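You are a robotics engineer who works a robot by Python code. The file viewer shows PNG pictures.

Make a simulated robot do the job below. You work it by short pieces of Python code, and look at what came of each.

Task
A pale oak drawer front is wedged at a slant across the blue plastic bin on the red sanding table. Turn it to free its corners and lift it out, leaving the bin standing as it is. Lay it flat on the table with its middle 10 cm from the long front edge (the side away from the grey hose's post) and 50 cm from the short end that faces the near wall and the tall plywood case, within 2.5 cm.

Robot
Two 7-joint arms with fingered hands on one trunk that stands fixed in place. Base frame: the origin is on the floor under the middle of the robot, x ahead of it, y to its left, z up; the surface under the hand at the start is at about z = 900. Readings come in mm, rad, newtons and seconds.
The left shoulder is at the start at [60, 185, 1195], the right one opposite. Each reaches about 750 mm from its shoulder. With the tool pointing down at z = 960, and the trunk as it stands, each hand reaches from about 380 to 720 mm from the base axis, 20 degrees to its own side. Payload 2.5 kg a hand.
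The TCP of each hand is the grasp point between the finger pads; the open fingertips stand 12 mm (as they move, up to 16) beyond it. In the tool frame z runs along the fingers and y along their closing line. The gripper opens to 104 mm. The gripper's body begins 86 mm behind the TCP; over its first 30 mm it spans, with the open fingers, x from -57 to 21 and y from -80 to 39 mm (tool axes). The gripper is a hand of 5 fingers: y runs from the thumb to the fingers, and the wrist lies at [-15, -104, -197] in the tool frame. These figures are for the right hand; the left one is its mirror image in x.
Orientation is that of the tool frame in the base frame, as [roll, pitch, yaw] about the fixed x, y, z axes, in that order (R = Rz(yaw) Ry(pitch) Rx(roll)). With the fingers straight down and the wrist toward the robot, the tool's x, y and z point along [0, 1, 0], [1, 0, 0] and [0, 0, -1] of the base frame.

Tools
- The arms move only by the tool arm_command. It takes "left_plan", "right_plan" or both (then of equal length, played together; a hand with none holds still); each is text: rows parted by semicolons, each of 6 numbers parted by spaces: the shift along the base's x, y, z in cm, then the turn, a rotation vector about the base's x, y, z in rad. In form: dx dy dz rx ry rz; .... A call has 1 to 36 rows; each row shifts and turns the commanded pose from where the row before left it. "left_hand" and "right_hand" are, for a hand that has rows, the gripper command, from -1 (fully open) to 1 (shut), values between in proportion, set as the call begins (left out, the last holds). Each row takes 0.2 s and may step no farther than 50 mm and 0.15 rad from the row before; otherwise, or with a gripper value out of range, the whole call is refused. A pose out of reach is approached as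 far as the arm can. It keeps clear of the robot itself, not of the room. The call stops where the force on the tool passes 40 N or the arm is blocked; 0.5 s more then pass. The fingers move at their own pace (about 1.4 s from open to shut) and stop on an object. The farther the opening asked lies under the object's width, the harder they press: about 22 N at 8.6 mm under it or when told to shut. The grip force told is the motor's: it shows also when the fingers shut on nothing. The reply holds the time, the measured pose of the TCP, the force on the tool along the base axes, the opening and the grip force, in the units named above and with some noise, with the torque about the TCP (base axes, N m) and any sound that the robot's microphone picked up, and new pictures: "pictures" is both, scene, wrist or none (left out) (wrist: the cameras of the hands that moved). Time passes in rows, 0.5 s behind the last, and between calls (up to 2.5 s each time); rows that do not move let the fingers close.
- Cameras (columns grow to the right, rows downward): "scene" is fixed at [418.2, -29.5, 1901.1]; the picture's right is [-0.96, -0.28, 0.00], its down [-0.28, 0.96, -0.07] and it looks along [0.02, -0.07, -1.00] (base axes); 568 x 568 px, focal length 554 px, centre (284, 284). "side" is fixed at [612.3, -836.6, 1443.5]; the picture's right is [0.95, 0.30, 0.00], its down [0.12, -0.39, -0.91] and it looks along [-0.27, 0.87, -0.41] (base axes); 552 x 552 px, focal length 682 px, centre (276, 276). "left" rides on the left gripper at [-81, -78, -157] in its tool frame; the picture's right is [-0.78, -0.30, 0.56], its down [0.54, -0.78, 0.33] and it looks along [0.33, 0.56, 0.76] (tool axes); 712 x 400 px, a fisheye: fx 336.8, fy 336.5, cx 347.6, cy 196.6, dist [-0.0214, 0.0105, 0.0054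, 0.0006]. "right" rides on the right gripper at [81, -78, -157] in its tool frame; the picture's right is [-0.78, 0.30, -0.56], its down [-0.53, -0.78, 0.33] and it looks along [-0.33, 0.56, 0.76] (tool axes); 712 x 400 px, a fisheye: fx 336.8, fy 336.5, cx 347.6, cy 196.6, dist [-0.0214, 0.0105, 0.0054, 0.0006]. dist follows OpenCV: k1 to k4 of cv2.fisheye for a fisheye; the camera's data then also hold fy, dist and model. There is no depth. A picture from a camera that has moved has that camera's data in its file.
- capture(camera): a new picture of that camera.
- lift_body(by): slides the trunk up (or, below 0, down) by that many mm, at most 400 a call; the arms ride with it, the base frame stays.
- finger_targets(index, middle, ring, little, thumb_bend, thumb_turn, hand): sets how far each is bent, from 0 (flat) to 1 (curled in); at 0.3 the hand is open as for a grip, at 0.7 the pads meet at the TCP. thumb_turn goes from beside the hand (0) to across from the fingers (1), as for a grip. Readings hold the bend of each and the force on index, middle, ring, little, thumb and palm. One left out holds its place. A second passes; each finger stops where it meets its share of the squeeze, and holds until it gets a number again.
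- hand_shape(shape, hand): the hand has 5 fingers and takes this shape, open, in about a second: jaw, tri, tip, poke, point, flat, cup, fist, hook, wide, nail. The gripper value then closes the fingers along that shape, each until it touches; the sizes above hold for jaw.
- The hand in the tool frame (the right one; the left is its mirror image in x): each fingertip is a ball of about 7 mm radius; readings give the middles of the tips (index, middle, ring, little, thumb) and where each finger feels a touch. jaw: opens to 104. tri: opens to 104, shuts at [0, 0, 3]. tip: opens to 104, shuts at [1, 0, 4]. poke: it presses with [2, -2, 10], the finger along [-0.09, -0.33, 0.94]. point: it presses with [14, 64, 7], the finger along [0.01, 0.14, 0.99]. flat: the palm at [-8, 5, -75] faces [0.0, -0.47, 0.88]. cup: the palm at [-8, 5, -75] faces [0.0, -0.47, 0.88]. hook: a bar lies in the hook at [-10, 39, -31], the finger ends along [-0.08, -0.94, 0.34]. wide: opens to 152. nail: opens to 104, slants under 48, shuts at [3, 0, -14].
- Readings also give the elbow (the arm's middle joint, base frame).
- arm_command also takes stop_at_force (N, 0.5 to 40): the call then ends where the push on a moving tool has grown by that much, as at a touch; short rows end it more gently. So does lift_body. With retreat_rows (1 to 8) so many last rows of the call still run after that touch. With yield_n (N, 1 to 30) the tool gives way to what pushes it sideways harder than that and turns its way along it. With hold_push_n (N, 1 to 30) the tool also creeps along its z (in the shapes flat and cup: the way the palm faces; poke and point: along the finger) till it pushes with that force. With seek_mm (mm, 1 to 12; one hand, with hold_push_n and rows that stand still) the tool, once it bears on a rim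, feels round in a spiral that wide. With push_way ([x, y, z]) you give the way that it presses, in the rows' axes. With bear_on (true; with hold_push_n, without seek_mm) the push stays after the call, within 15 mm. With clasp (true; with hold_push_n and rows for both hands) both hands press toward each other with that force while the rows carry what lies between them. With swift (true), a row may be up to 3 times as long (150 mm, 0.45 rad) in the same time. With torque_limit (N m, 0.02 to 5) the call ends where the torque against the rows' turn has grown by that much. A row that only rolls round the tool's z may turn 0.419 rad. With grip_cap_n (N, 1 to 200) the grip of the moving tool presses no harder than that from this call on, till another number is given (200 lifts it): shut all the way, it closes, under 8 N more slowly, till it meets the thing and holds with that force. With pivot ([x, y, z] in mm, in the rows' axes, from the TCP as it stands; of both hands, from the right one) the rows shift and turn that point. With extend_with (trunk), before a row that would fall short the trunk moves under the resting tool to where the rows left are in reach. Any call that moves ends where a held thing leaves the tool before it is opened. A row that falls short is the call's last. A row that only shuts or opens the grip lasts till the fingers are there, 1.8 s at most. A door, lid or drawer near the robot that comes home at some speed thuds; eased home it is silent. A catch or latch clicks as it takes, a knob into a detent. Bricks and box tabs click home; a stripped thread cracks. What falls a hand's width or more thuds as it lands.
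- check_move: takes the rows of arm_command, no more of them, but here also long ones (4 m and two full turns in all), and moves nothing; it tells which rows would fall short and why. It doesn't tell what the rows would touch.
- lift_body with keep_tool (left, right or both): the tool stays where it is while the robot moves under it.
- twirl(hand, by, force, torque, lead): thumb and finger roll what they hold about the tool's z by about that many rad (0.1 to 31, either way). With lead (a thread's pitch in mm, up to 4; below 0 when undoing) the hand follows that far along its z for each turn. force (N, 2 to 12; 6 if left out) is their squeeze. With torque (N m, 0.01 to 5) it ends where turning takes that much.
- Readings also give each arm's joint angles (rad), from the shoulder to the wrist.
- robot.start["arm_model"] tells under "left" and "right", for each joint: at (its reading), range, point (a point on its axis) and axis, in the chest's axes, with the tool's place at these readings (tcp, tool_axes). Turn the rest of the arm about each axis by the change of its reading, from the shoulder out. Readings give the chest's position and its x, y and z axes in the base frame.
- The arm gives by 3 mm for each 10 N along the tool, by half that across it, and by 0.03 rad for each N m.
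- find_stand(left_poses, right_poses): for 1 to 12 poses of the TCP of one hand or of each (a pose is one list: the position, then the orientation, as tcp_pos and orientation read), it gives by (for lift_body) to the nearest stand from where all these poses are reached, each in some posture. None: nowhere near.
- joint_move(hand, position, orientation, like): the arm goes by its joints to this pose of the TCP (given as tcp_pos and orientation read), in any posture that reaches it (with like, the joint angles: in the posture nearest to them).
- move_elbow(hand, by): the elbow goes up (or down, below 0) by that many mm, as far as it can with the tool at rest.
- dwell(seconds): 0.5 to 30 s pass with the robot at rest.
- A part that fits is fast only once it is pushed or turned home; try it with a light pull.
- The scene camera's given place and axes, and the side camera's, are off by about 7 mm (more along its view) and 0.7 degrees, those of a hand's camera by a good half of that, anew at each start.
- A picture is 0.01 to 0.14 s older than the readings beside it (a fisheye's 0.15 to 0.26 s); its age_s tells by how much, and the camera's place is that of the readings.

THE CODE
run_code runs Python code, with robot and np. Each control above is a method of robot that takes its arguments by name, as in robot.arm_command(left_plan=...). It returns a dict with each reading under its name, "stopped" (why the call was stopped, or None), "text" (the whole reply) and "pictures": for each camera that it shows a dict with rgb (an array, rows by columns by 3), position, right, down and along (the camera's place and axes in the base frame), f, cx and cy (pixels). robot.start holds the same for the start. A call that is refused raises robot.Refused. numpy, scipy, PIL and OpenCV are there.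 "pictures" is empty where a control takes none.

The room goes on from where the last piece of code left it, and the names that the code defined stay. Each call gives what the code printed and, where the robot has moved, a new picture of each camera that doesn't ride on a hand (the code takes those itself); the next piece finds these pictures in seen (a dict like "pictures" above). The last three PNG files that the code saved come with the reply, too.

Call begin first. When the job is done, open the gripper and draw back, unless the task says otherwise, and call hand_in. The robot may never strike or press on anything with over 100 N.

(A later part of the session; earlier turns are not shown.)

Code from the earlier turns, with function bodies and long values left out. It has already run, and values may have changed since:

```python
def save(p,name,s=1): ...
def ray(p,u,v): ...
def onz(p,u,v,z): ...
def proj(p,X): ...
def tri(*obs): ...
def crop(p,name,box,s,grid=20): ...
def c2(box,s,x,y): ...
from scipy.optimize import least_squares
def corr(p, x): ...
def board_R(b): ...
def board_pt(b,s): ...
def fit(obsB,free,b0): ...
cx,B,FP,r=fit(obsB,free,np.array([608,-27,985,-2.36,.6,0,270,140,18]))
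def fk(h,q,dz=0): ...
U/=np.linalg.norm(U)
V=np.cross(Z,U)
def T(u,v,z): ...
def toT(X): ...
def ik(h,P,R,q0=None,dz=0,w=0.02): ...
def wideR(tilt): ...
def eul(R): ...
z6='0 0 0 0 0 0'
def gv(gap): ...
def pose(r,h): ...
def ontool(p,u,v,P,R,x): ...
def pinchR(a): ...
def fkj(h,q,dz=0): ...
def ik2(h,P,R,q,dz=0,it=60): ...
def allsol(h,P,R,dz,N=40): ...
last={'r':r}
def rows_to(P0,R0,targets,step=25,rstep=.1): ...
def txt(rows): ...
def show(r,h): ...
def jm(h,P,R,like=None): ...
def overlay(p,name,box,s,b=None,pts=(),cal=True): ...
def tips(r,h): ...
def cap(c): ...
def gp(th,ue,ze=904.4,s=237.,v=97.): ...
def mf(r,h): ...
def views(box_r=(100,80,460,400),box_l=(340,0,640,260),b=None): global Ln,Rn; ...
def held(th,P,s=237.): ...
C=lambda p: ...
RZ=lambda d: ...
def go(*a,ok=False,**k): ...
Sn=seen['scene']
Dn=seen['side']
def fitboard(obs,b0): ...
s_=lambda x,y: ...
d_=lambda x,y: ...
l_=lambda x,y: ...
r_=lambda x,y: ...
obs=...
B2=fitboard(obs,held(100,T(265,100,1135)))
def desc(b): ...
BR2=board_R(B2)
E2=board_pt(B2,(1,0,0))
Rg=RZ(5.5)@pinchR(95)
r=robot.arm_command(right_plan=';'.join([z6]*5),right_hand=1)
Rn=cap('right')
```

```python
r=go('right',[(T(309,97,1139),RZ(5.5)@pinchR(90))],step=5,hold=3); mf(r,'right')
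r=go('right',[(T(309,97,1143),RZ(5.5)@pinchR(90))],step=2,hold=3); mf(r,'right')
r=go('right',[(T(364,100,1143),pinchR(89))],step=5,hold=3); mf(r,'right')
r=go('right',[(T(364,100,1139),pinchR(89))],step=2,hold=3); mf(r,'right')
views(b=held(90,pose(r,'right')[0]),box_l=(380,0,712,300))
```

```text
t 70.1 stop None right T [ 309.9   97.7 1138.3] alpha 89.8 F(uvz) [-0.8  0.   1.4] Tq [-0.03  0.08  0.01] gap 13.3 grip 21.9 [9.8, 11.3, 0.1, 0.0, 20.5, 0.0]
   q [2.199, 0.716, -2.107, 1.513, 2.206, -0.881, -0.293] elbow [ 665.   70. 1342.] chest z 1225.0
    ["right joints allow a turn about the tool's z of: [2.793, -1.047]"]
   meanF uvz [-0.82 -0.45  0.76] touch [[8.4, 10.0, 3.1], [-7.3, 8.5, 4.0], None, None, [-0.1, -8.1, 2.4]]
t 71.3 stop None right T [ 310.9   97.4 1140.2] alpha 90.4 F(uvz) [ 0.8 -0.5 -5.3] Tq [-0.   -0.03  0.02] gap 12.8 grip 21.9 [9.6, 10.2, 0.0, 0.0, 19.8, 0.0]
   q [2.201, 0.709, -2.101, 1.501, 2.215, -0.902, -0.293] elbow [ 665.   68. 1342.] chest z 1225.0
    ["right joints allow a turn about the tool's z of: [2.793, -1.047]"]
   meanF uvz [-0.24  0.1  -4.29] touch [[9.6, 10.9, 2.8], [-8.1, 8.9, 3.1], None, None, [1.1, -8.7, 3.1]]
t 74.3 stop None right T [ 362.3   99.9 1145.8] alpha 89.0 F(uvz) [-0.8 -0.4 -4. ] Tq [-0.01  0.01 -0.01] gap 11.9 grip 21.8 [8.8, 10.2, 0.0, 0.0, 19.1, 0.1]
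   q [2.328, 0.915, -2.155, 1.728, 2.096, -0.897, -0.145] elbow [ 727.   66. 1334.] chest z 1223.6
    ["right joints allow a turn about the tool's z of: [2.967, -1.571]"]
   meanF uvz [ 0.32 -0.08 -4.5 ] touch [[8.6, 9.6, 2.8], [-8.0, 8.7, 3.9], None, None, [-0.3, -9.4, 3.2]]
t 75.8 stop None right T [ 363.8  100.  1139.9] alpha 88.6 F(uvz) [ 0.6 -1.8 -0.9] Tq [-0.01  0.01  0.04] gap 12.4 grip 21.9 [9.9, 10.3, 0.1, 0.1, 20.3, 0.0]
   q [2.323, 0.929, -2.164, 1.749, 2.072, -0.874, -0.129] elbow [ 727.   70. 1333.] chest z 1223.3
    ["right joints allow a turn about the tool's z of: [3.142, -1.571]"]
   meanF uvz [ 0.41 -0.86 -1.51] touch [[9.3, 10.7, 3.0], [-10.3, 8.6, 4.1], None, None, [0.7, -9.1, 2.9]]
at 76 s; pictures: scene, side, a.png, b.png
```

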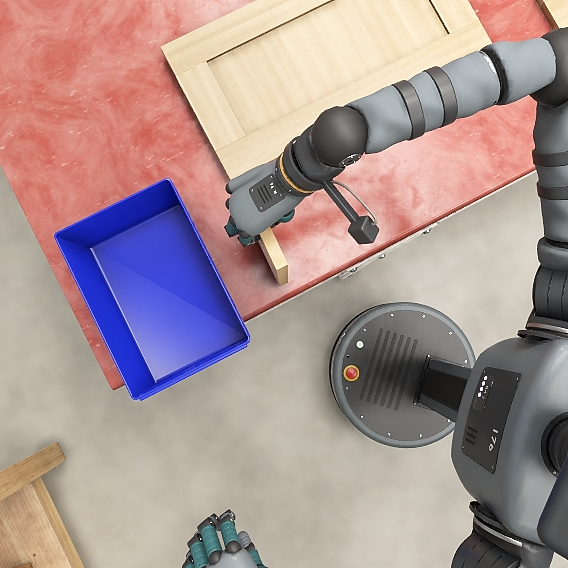

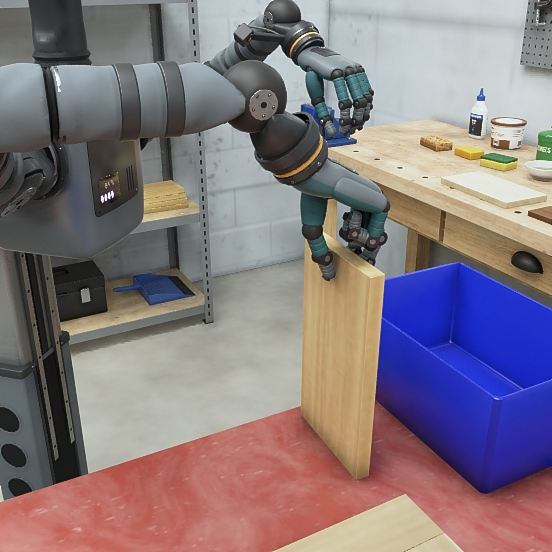

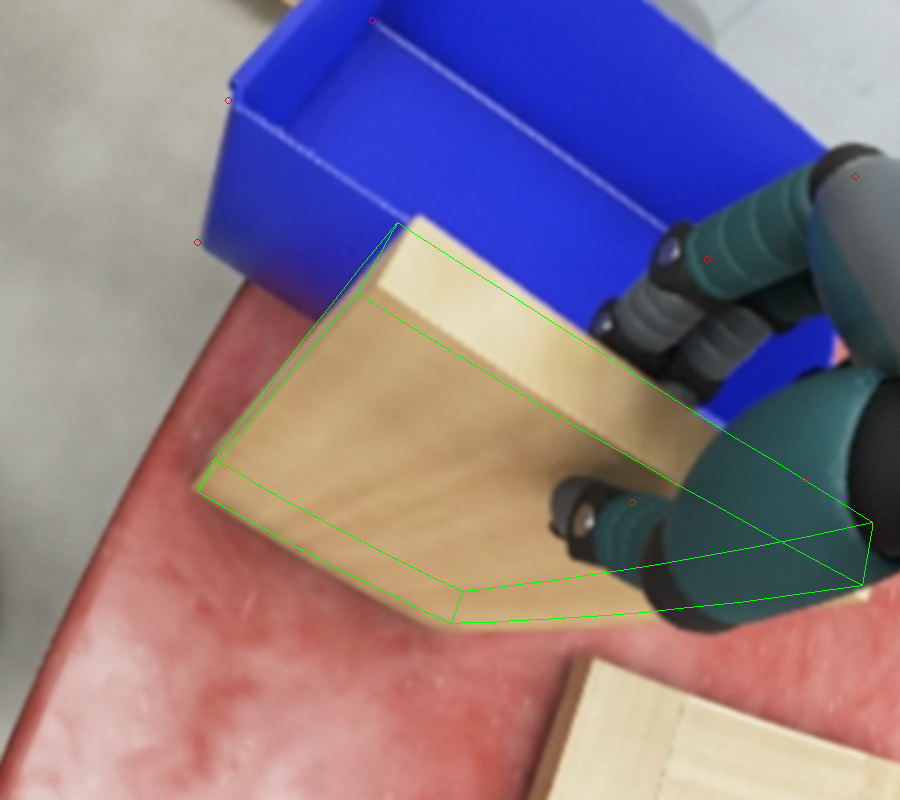

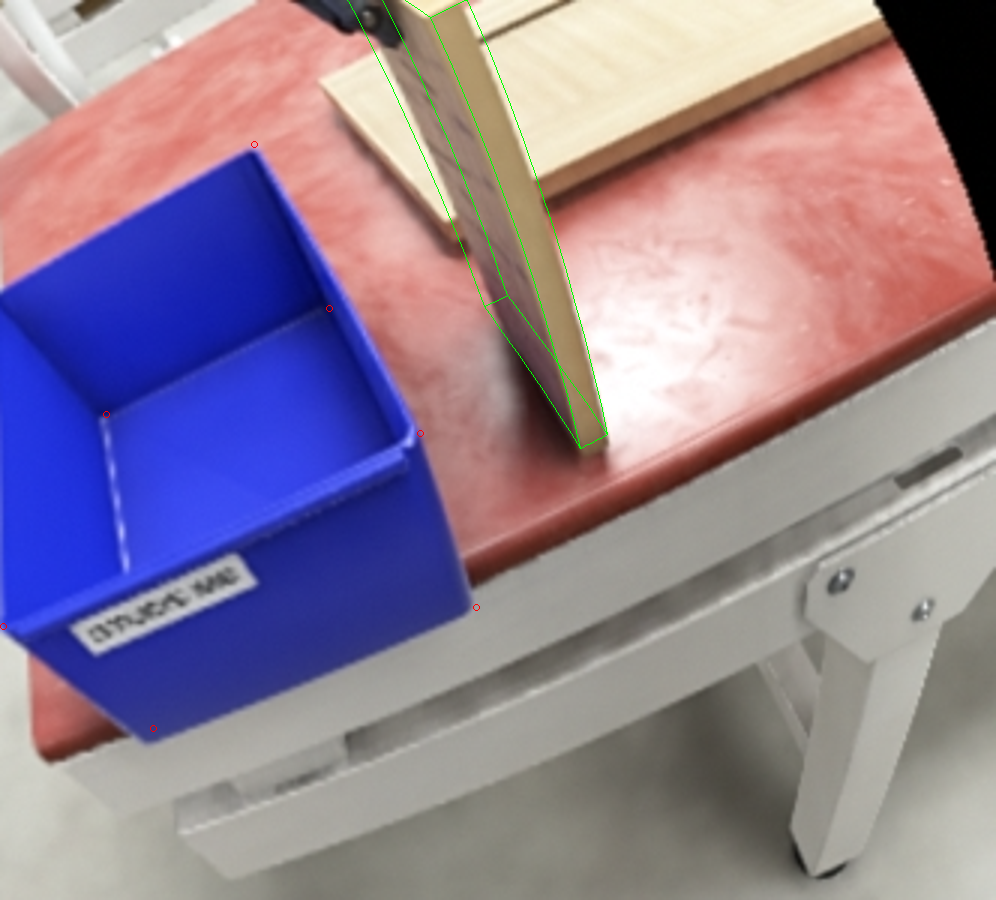

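```python
Dn=seen['side'];Dn['name']='side'
print(toT(tri((C(Dn),302,415),(C(Ln),380+607/3,440/3),(C(Rn),100+192/2.5,80+487/2.5))[0]), toT(tri((C(Dn),356,479),(C(Rn),100+443/2.5,80+630/2.5))[0]))
UE=374.5
def arc(th,ue=None,s=238.,v=99.):
    return gp(th,UE if ue is None else ue,901,s,v)
sched=[(85,86),(80,82),(75,78),(70,74),(65,70),(60,66),(55,62),(50,59),(45,56),(40,53),(35,50),(30,48),(25,46),(20,45),(15,45),(10,45),(5,45)]
tg=[(arc(t),pinchR(a)) for t,a in sched]
P0,R0_=pose(r,'right')
print(robot.check_move(right_plan=txt(rows_to(P0,R0_,tg,step=30,rstep=.2)))['text'])
r=go('right',tg[:4],step=5,hold=3); mf(r,'right')
r=go('right',tg[4:9],step=5,hold=3); mf(r,'right')
views(b=held(45,pose(r,'right')[0]),box_l=(380,0,712,300))
```

```text
[371.697  29.031 900.6  ] [378.894 167.968 902.8  ]
every row is in reach
right fingertips at the last pose, as now bent (base frame): [[304.0, -316.0, 937.0], [316.0, -329.0, 936.0], [283.0, -383.0, 974.0], [289.0, -395.0, 977.0], [295.0, -336.0, 919.0]]
t 80.6 stop None right T [ 448.7   97.4 1128.3] alpha 74.0 F(uvz) [ 1.1 -0.5  3.4] Tq [0.03 0.08 0.  ] gap 11.9 grip 21.9 [9.2, 11.1, 0.1, 0.1, 20.5, 0.1]
   q [2.328, 1.506, -2.098, 2.072, 1.962, -0.848, -0.297] elbow [ 843.   40. 1241.] chest z 1223.6
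    ["right joints allow a turn about the tool's z of: [3.142, -2.967]"]
   meanF uvz [ 1.28 -1.76  3.16] touch [[8.3, 7.8, 3.4], [-9.9, 8.8, 4.4], None, None, [-0.4, -9.8, 2.4]]
t 86.1 stop None right T [ 537.6  102.4 1077.2] alpha 55.4 F(uvz) [5.  1.4 4.4] Tq [0.01 0.17 0.  ] gap 12.0 grip 22.0 [11.4, 10.0, 0.0, 0.0, 22.0, 0.0]
   q [2.361, 2.14, -2.208, 2.086, 2.187, -0.93, -0.96] elbow [ 905.  -68. 1123.] chest z 1225.9
    ["right joints allow a turn about the tool's z of: [0.524, -2.793]"]
   meanF uvz [5.33 0.69 3.92] touch [[8.0, 8.2, 3.3], [-9.5, 8.5, 3.8], None, None, [0.0, -10.9, 2.4]]
at 86 s; pictures: scene, side, a.png, b.png
```

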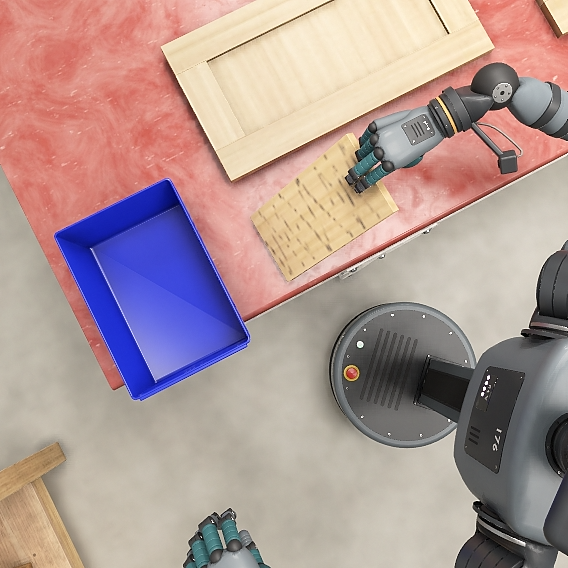

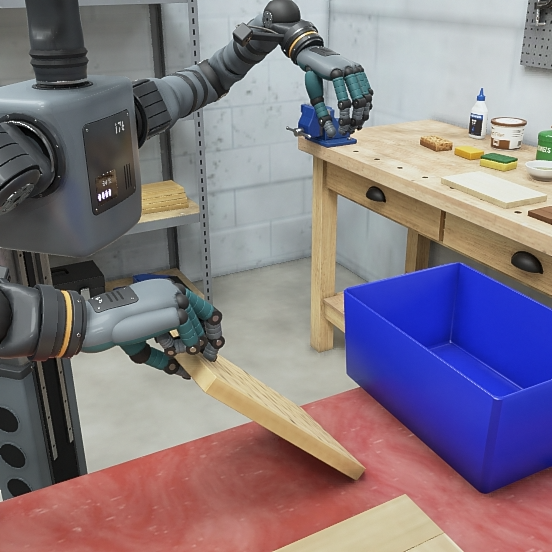

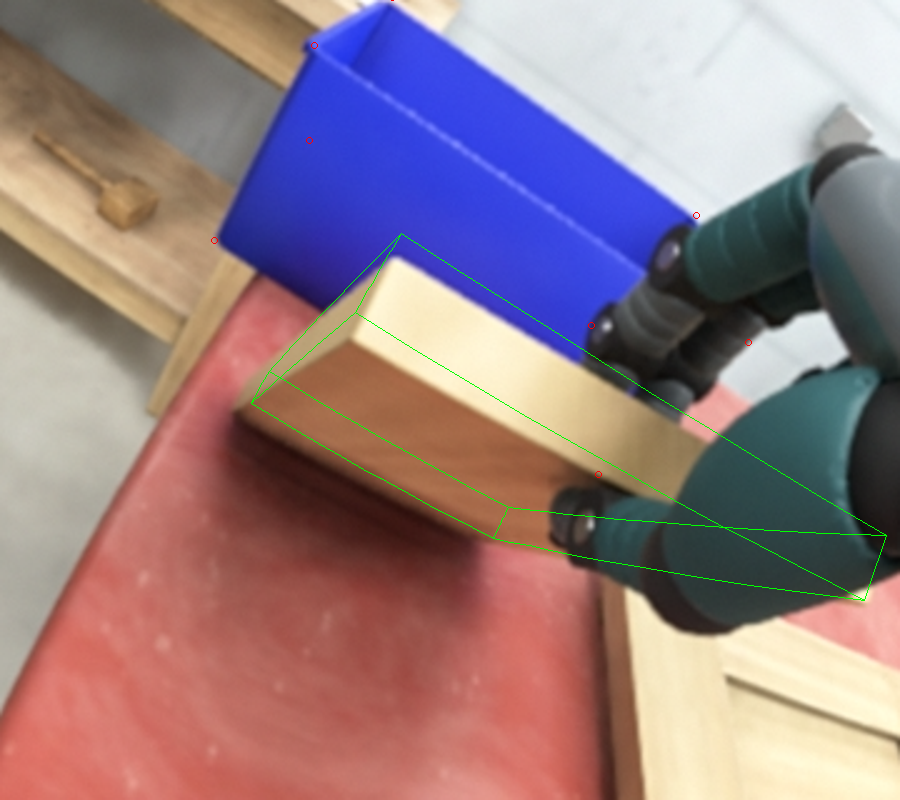

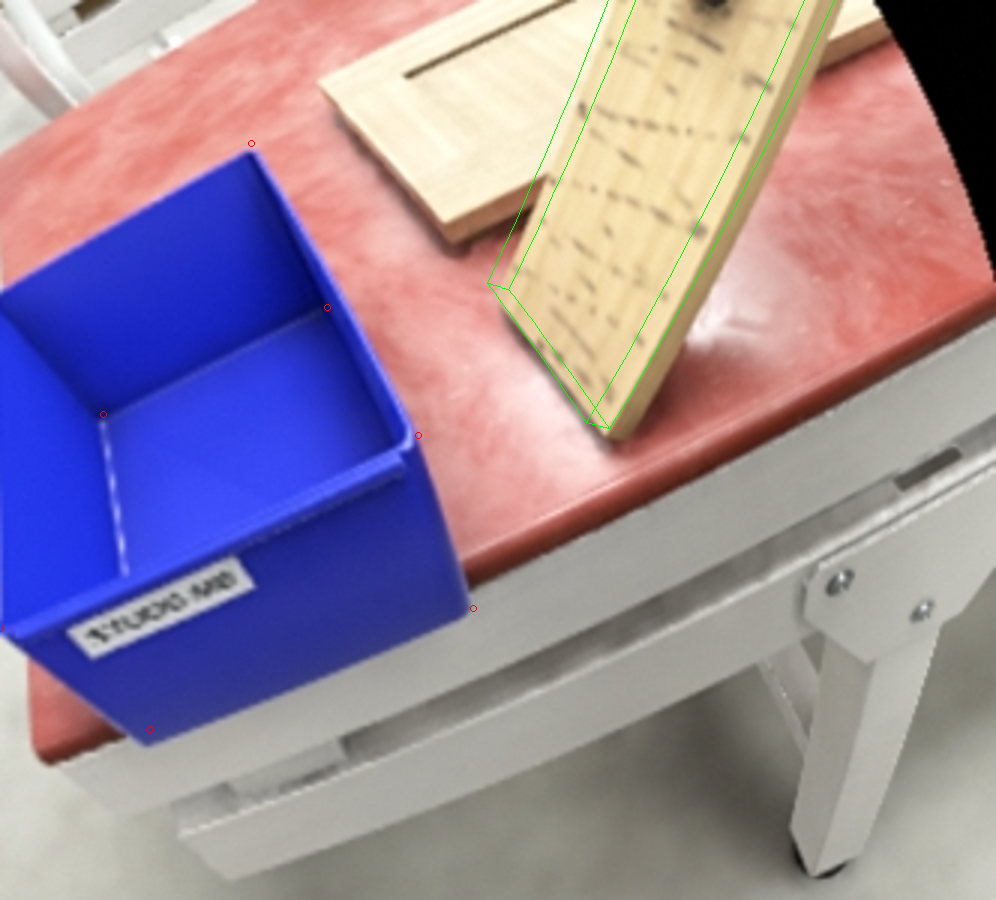

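```python
tg=[(arc(t,s=240.,v=98),pinchR(a)) for t,a in sched]
r=go('right',tg[9:11],step=5,hold=3); mf(r,'right')
r=go('right',tg[11:14],step=5,hold=3); mf(r,'right'); print(r['right_fingertips'])
Rn=cap('right'); overlay(Rn,'a.png',(100,80,460,400),2.5,None,list(tips(r,'right')))
overlay(cap('side'),'b.png',(0,300,400,552),2.5,None,list(tips(r,'right')))
```

```text
t 88.8 stop None right T [ 565.    95.6 1044.6] alpha 49.9 F(uvz) [1.3 0.8 1.4] Tq [0.09 0.48 0.01] gap 11.9 grip 21.4 [12.3, 12.3, 0.1, 0.0, 24.3, 0.0]
   q [2.381, 2.33, -2.258, 2.016, 2.264, -1.035, -1.208] elbow [ 902. -108. 1095.] chest z 1225.9
    ["right joints allow a turn about the tool's z of: [0.698, -2.618]"]
   meanF uvz [1.95 1.38 1.75] touch [[8.4, 7.6, 4.1], [-7.0, 8.7, 5.5], None, None, [1.1, -11.7, 2.5]]
t 92.5 stop None right T [597.6  99.4 993.4] alpha 44.0 F(uvz) [ 2.9 -1.1  3.7] Tq [ 0.02  0.96 -0.01] gap 14.7 grip 21.9 [14.8, 18.1, 0.0, 0.0, 31.1, 0.0]
   q [2.416, 2.436, -2.361, 1.791, 2.388, -1.183, -1.522] elbow [ 893. -128. 1068.] chest z 1224.7
    ["right joints allow a turn about the tool's z of: [1.571, -1.222]"]
   meanF uvz [ 3.41 -0.81  3.54] touch [[8.5, 10.2, 5.0], [-5.4, 13.4, 10.0], None, None, [0.2, -14.2, -6.5]]
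[[8.0, 14.3, 2.9], [-8.6, 16.9, 4.1], [-25.2, -4.4, -65.9], [-36.4, -4.3, -71.1], [1.4, -15.7, 2.2]]
at 93 s; pictures: scene, side, a.png, b.png
```

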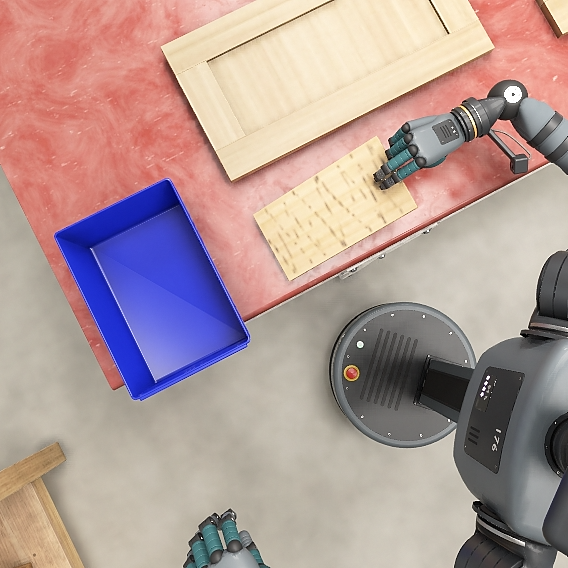

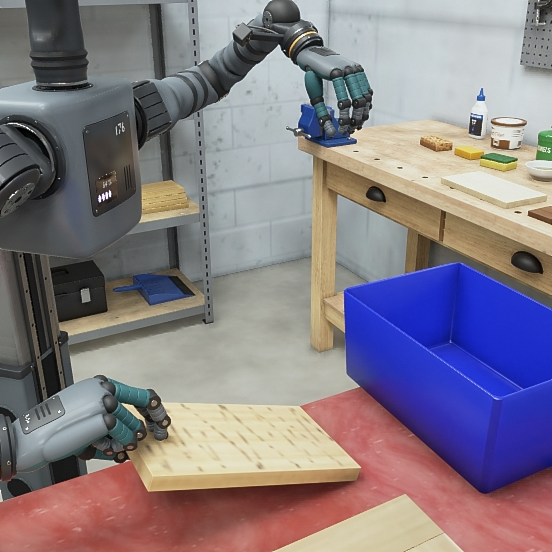

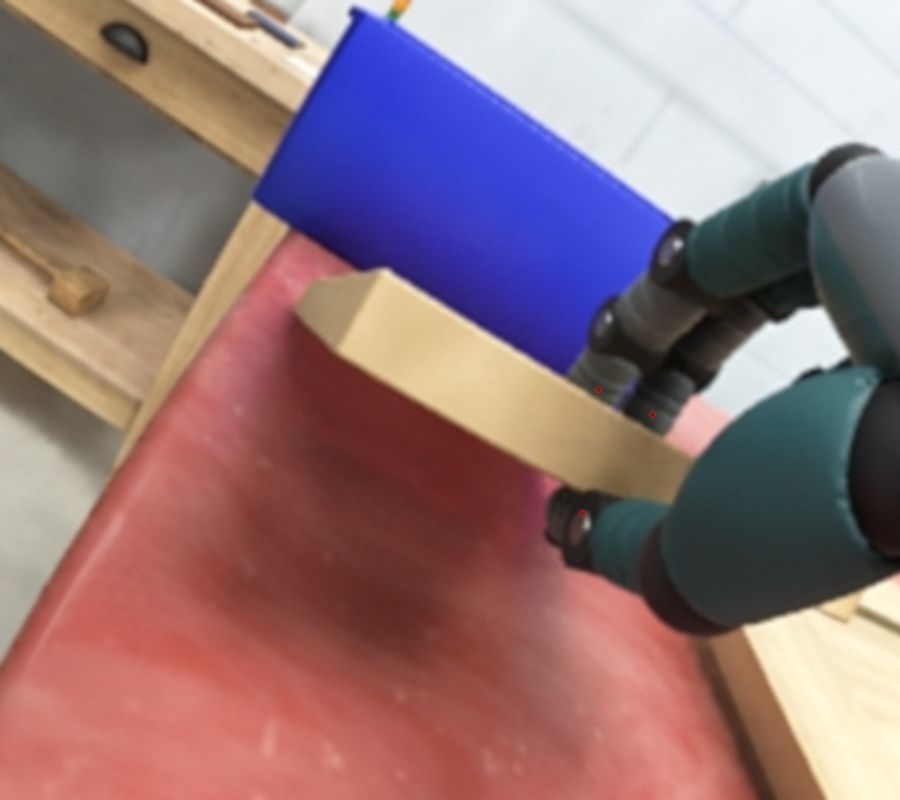

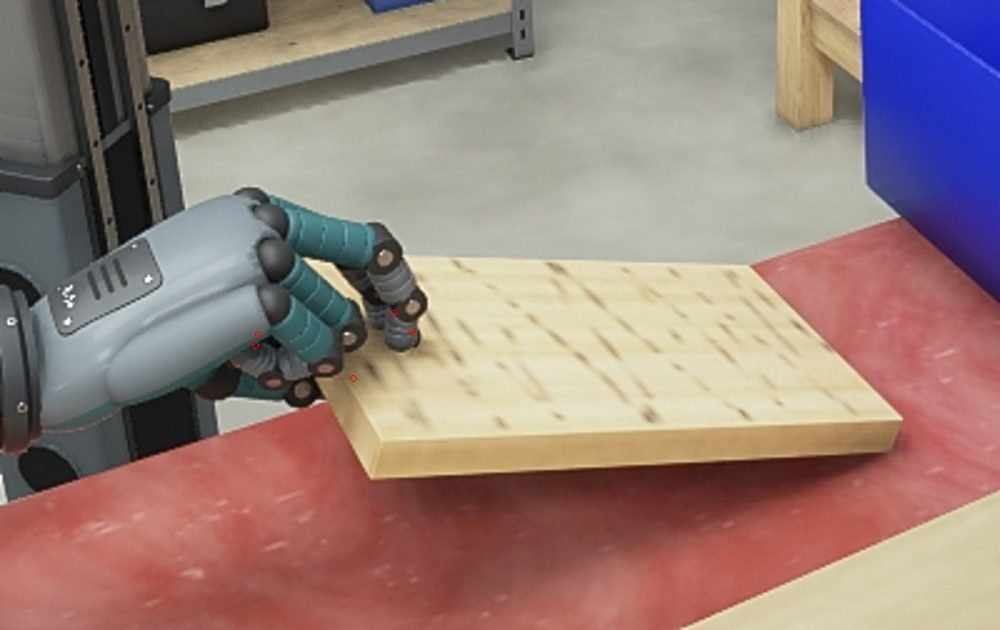

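```python
r=robot.finger_targets(index=0.52,middle=0.52,hand='right'); last['r']=r; show(r,'right'); print(r['right_fingertips'],r.get('right_touch'),r['right_bend'])
assert r['right_finger forces'][4]>0.8
r=go('right',[(arc(15,s=240.,v=97),pinchR(44)),(arc(10,s=240.,v=97),pinchR(44))],step=4,hold=3); mf(r,'right'); print([toT(x).round(1) for x in tips(r,'right')])
Rn=cap('right'); overlay(Rn,'a.png',(100,80,460,400),2.5,None,list(tips(r,'right')))
overlay(cap('side'),'b.png',(0,330,400,552),2.5,None,list(tips(r,'right')))
```

```text
t 93.5 stop None right T [597.   99.6 990.8] alpha 45.7 F(uvz) [ 2.  -0.6 -2.3] Tq [-0.04  0.05 -0.01] gap 34.6 grip 1.3 [0.0, 0.0, 0.0, 0.0, 2.5, 0.1]
   q [2.402, 2.423, -2.358, 1.806, 2.368, -1.166, -1.506] elbow [ 896. -126. 1073.] chest z 1224.5
[[9.2, 29.5, 2.3], [-7.8, 29.8, 3.5], [-25.2, -4.4, -65.9], [-36.7, -5.3, -70.9], [-0.7, -18.1, 3.8]] [None, None, None, None, [1.2, -17.6, -12.0]] [0.53, 0.52, 1.0, 1.0, 0.63, 1.0]
t 96.6 stop None right T [606.3  95.2 950.4] alpha 44.1 F(uvz) [ 0.5 -0.4 -1.8] Tq [0.03 0.07 0.  ] gap 34.8 grip 0.9 [0.1, 0.0, 0.0, 0.0, 2.3, 0.0]
   q [2.456, 2.487, -2.438, 1.676, 2.363, -1.239, -1.651] elbow [ 883. -135. 1056.] chest z 1224.5
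    ["right joints allow a turn about the tool's z of: [1.745, -1.222]"]
   meanF uvz [ 0.57 -0.56 -2.49] touch [None, None, None, None, [0.7, -19.0, -14.6]]
[array([583.9,  86. , 969.7]), array([583.1, 103.1, 969.4]), array([656.8, 120. , 993.1]), array([661.1, 131.5, 995.9]), array([616.5,  94.4, 934.3])]
at 97 s; pictures: scene, side, a.png, b.png
```

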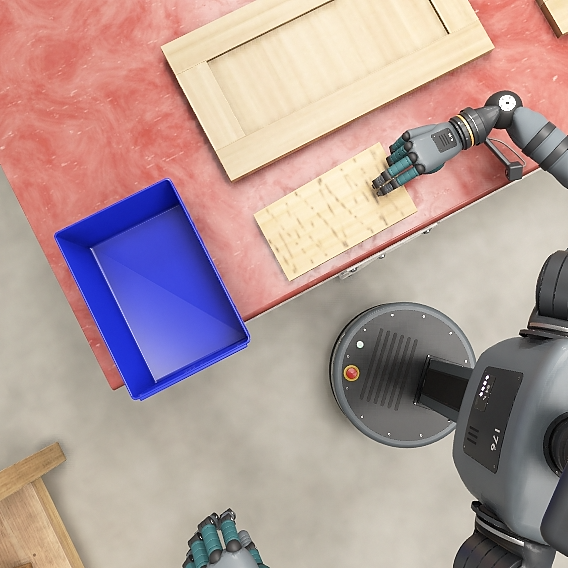

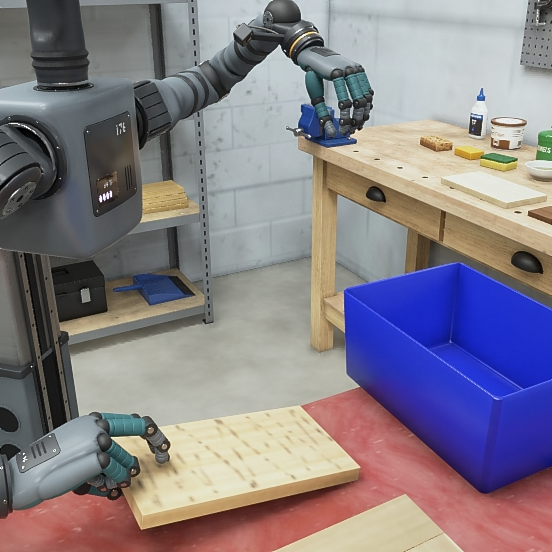

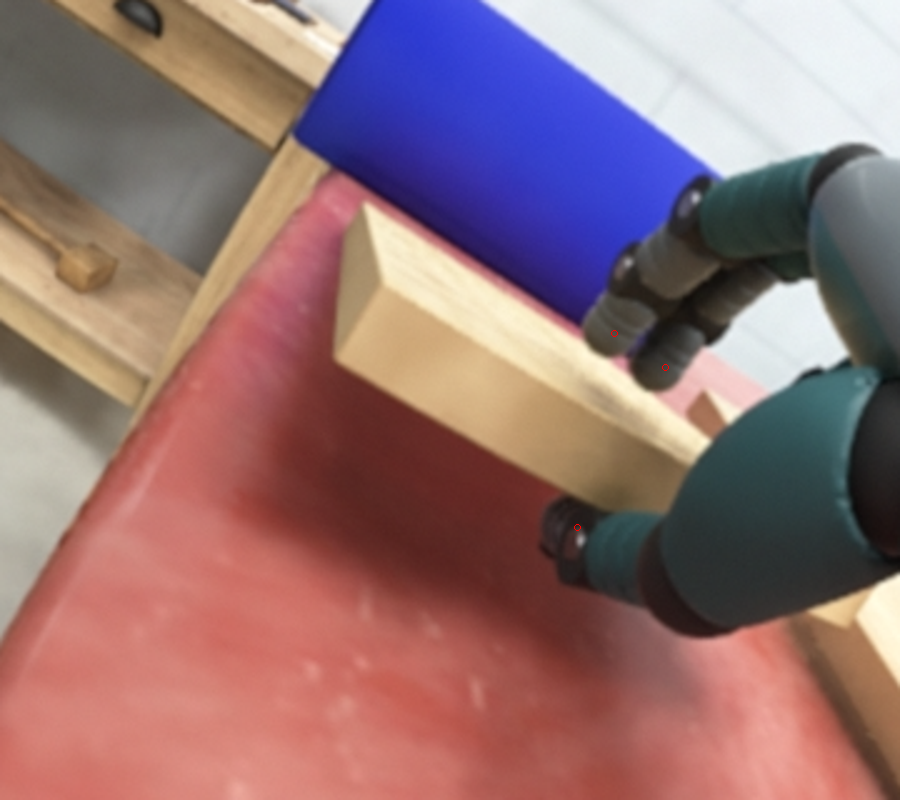

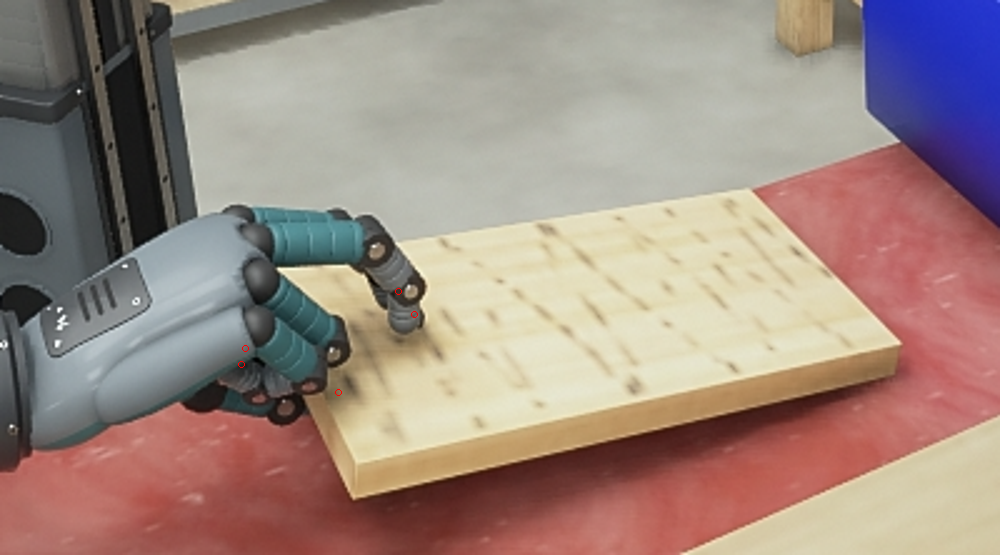

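```python
P0,R0_=pose(r,'right')
def at_tool(pt,u,z,a,v=95.):
    R=pinchR(a); return (T(u,v,z)-R@np.array(pt),R)
cpt=[0,-19,-14.6]; print(toT(P0+R0_@cpt))
tpt=[0,-18,3.5]
tg=[at_tool(cpt,632,933,50),at_tool(cpt,632.5,923,52),at_tool(tpt,622,908,65),at_tool(tpt,645,908,70),at_tool(tpt,660,960,70)]
print([toT(t[0]).round(1) for t in tg])
print(robot.check_move(right_plan=txt(rows_to(P0,R0_,tg,step=15,rstep=.1)))['text'])
r=go('right',tg[:1],step=3,rstep=.02,hold=2); mf(r,'right'); print([toT(x).round(1) for x in tips(r,'right')])
r=go('right',[at_tool(cpt,632.5,920,52)],step=1.2,rstep=.02,hold=2,stop_at_force=2,ok=True); mf(r,'right'); print([toT(x).round(1) for x in tips(r,'right')],r.get('right_touch'))
Rn=cap('right'); overlay(Rn,'a.png',(100,80,460,400),2.5,None,list(tips(r,'right')))
overlay(cap('side'),'b.png',(0,330,400,552),2.5,None,list(tips(r,'right')))
```

```text
[629.972  95.038 946.904]
[array([608.1,  95. , 934. ]), array([608.5,  95. , 923.2]), array([607.2,  95. , 918.8]), array([629.3,  95. , 917.4]), array([644.3,  95. , 969.4])]
every row is in reach
right fingertips at the last pose, as now bent (base frame): [[289.0, -325.0, 977.0], [300.0, -336.0, 976.0], [274.0, -389.0, 1031.0], [280.0, -398.0, 1035.0], [263.0, -363.0, 960.0]]
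t 98.8 stop None right T [609.2  97.1 934.5] alpha 49.9 F(uvz) [0.6 0.5 0.5] Tq [ 0.01  0.13 -0.02] gap 35.4 grip 3.0 [0.0, 1.8, 0.0, 0.1, 3.7, 0.0]
   q [2.429, 2.447, -2.457, 1.689, 2.3, -1.194, -1.623] elbow [ 893. -131. 1062.] chest z 1224.5
    ["right joints allow a turn about the tool's z of: [1.745, -1.047]"]
   meanF uvz [ 0.34 -0.18 -0.14] touch [None, [-4.2, 26.3, 11.4], None, None, [0.9, -18.6, -12.2]]
[array([585.1,  87.8, 951.5]), array([583.5, 104.1, 949.5]), array([655. , 122.5, 982.1]), array([658.9, 134. , 985.3]), array([620.1,  96.5, 918.4])]
t 101.4 stop stopped in row 10 (right hand): the force on the tool changed by as much as was asked; the commanded pose now lies on the row's line, as far along as the tool got right T [609.9  95.3 924.9] alpha 50.9 F(uvz) [1.7 0.7 0.4] Tq [-0.01  0.15 -0.02] gap 36.4 grip 5.3 [0.1, 3.5, 0.0, 0.0, 7.2, 0.0]
   q [2.428, 2.454, -2.473, 1.688, 2.281, -1.182, -1.634] elbow [ 890. -130. 1061.] chest z 1224.5
    ["right joints allow a turn about the tool's z of: [1.745, -1.047]", "stopped in row 10 (right hand): the force on the tool changed by as much as was asked; the commanded pose now lies on the row's line, as far along as the tool got"]
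[array([585.5,  86. , 941.4]), array([583.1, 100.8, 941.8]), array([654.9, 120.5, 973.3]), array([658.8, 132. , 976.6]), array([622.8,  94. , 909. ])] [None, [-1.8, 28.7, 12.4], None, None, [3.2, -20.7, -2.6]]
at 101 s; pictures: scene, side, a.png, b.png
```

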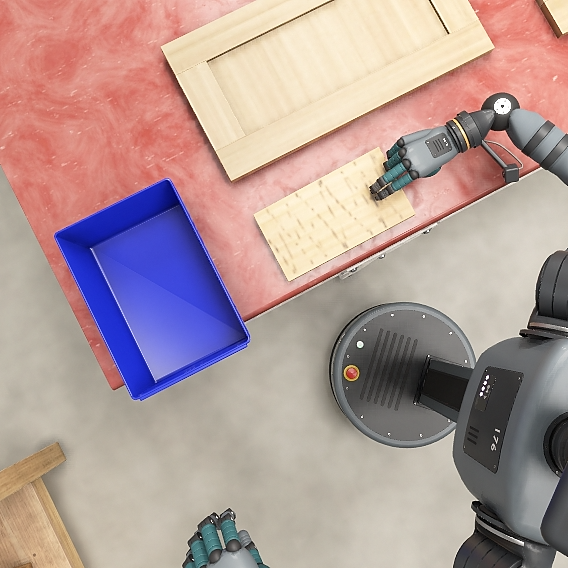

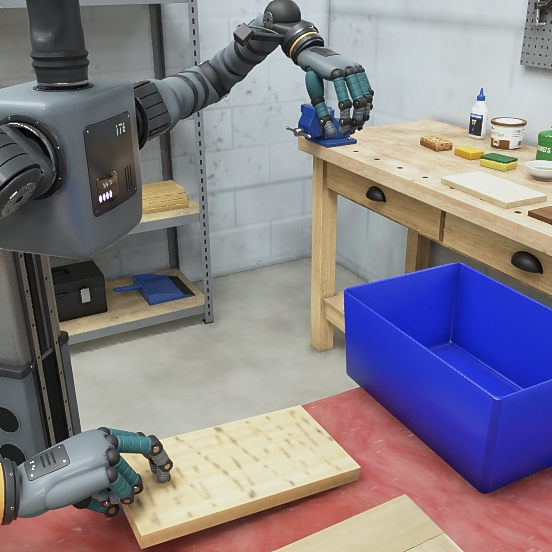

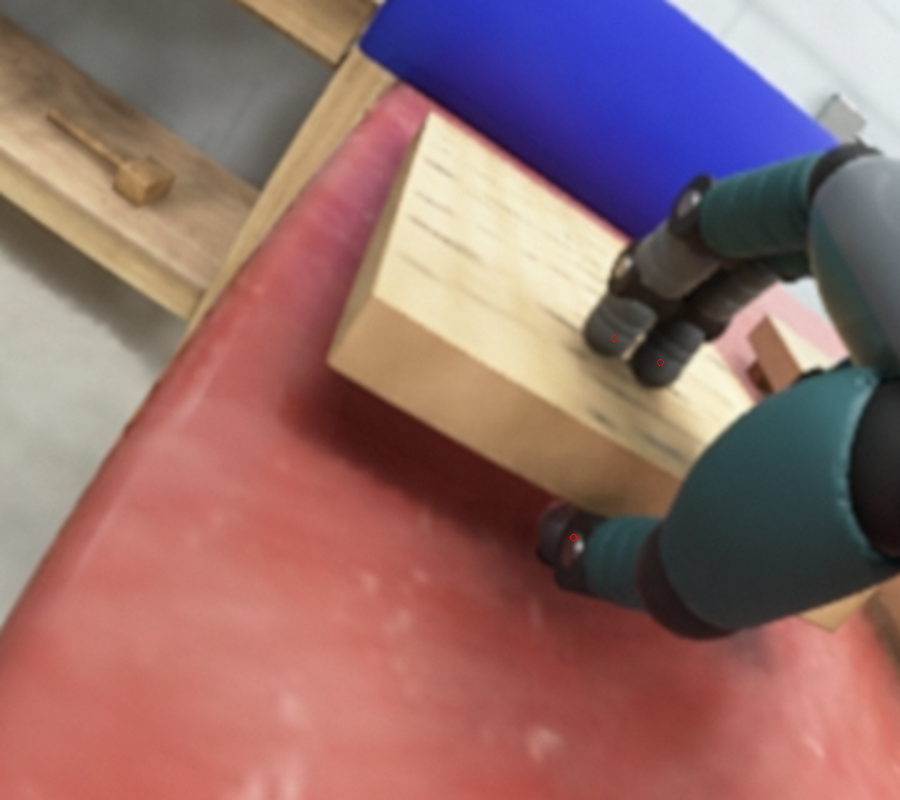

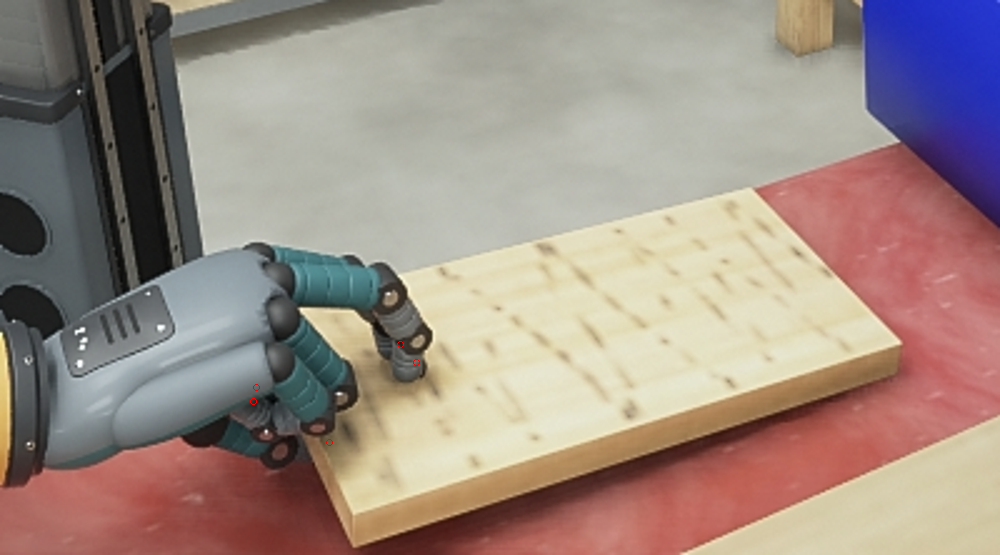

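```python
r=robot.finger_targets(index=0.3,middle=0.3,hand='right'); last['r']=r; show(r,'right'); print([toT(x).round(1) for x in tips(r,'right')],r.get('right_touch'))
tpt=np.array(r['right_fingertips'][4]); print(tpt)
tpt=[0,-19,3.5]
r=go('right',[at_tool(tpt,629,908.5,56)],step=.8,rstep=.012,hold=2); mf(r,'right'); print([toT(x).round(1) for x in tips(r,'right')])
Rn=cap('right'); overlay(Rn,'a.png',(180,160,460,400),3,None,list(tips(r,'right')))
overlay(cap('side'),'b.png',(0,330,400,552),2.5,None,list(tips(r,'right')))
```

```text
t 103.4 stop None right T [609.7  93.6 924.1] alpha 51.6 F(uvz) [ 1.1 -1.2  0.6] Tq [-0.03 -0.06  0.04] gap 59.9 grip 2.7 [0.0, 0.1, 0.0, 0.0, 5.2, 0.1]
   q [2.419, 2.449, -2.471, 1.702, 2.271, -1.171, -1.625] elbow [ 891. -130. 1062.] chest z 1223.5
[array([565.1,  86.2, 954.5]), array([560.5,  97.6, 956.7]), array([654. , 118.7, 973.1]), array([657.8, 130.2, 976.5]), array([624. ,  93.1, 907.9])] [None, None, None, None, [2.5, -22.6, 2.5]]
[  0.6 -21.3   3.8]
t 105.5 stop None right T [613.3  95.3 923.7] alpha 55.7 F(uvz) [-0.7  0.6 -0.3] Tq [-0.01  0.06  0.01] gap 62.3 grip 1.7 [0.0, 0.0, 0.0, 0.0, 3.6, 0.0]
   q [2.377, 2.412, -2.452, 1.74, 2.231, -1.136, -1.571] elbow [ 901. -126. 1078.] chest z 1224.5
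    ["right joints allow a turn about the tool's z of: [1.571, -1.047]"]
   meanF uvz [-0.13 -0.18 -0.94] touch [None, None, None, None, [1.2, -18.8, 1.6]]
[array([564.7,  88.1, 952.6]), array([561.9,  99.4, 952.7]), array([654. , 120.6, 975.7]), array([657.6, 132.1, 979.3]), array([626.8,  94.2, 909.5])]
at 106 s; pictures: scene, side, a.png, b.png
```

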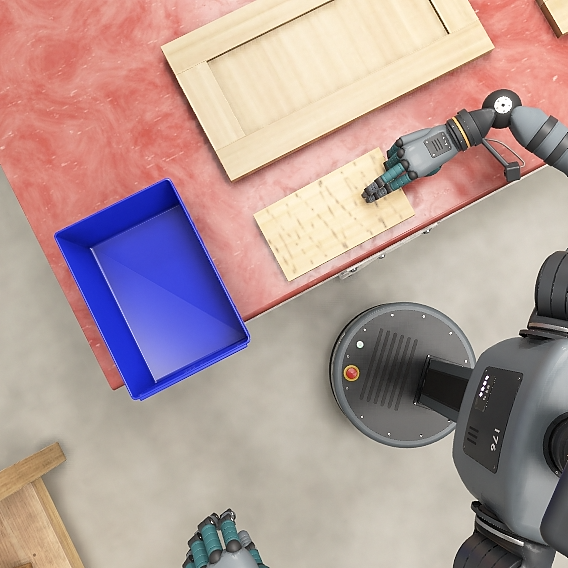

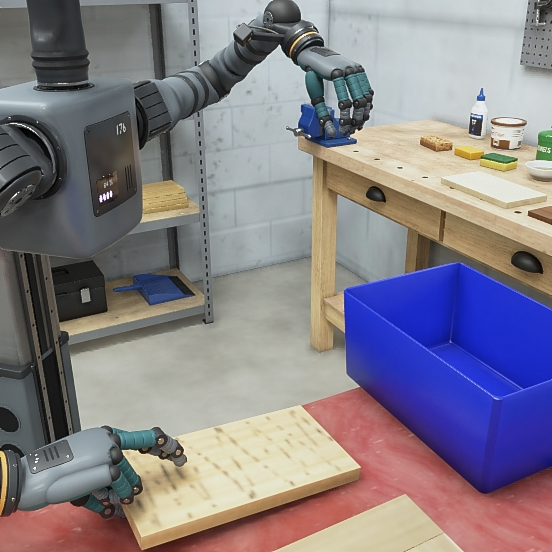

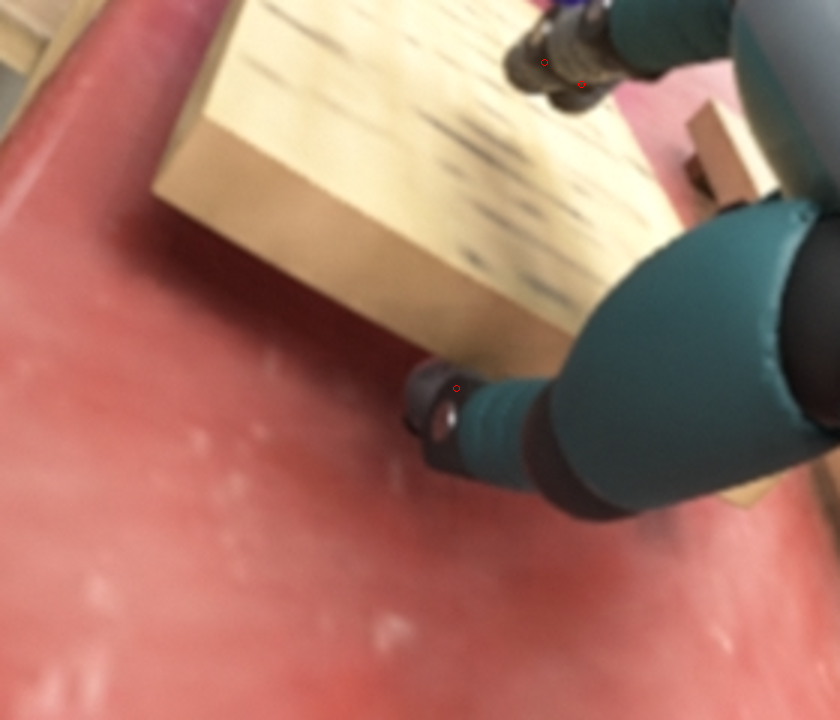

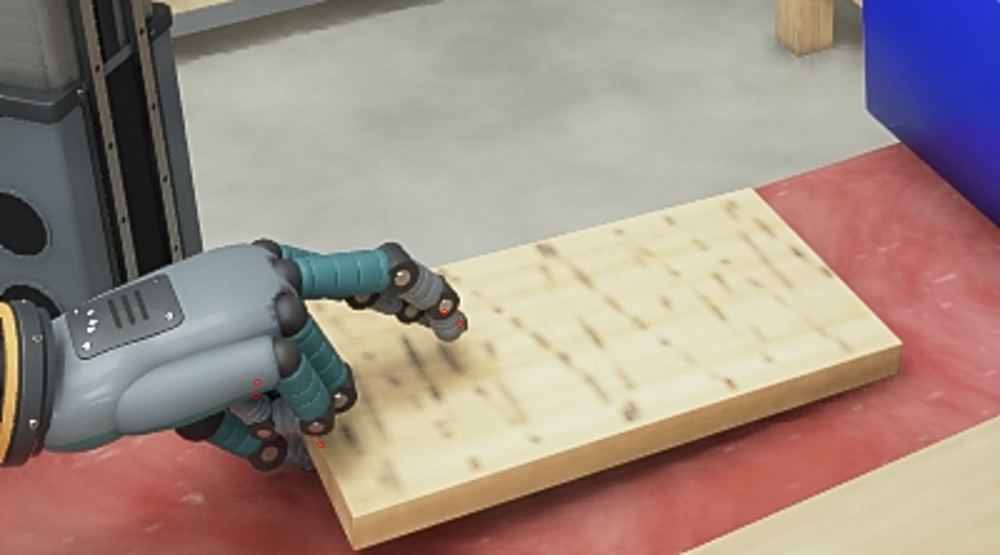

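```python
r=go('right',[at_tool(tpt,644,908.5,60)],step=.6,rstep=.012,hold=2,ok=True); mf(r,'right'); print([toT(x).round(1) for x in tips(r,'right')])
Rn=cap('right'); overlay(Rn,'a.png',(180,160,460,400),3,None,list(tips(r,'right')))
overlay(cap('side'),'b.png',(0,330,400,552),2.5,None,list(tips(r,'right')))
```

```text
t 111.4 stop None right T [628.5  93.9 921.5] alpha 60.1 F(uvz) [-1.  -0.4  1.2] Tq [ 0.01 -0.01  0.02] gap 60.9 grip 0.6 [0.0, 0.0, 0.1, 0.0, 1.1, 0.0]
   q [2.313, 2.391, -2.403, 1.765, 2.196, -1.126, -1.534] elbow [ 904. -130. 1086.] chest z 1224.5
    ["right joints allow a turn about the tool's z of: [0.873, -1.047]"]
   meanF uvz [-0.7   0.39  1.41] touch [None, None, None, None, [4.9, -21.5, 13.4]]
[array([577.8,  87.1, 946.7]), array([575.1,  98.4, 946.5]), array([665.4, 118.9, 976.4]), array([668.7, 130.4, 980.3]), array([642.2,  93.6, 909.2])]
at 111 s; pictures: scene, side, a.png, b.png
```

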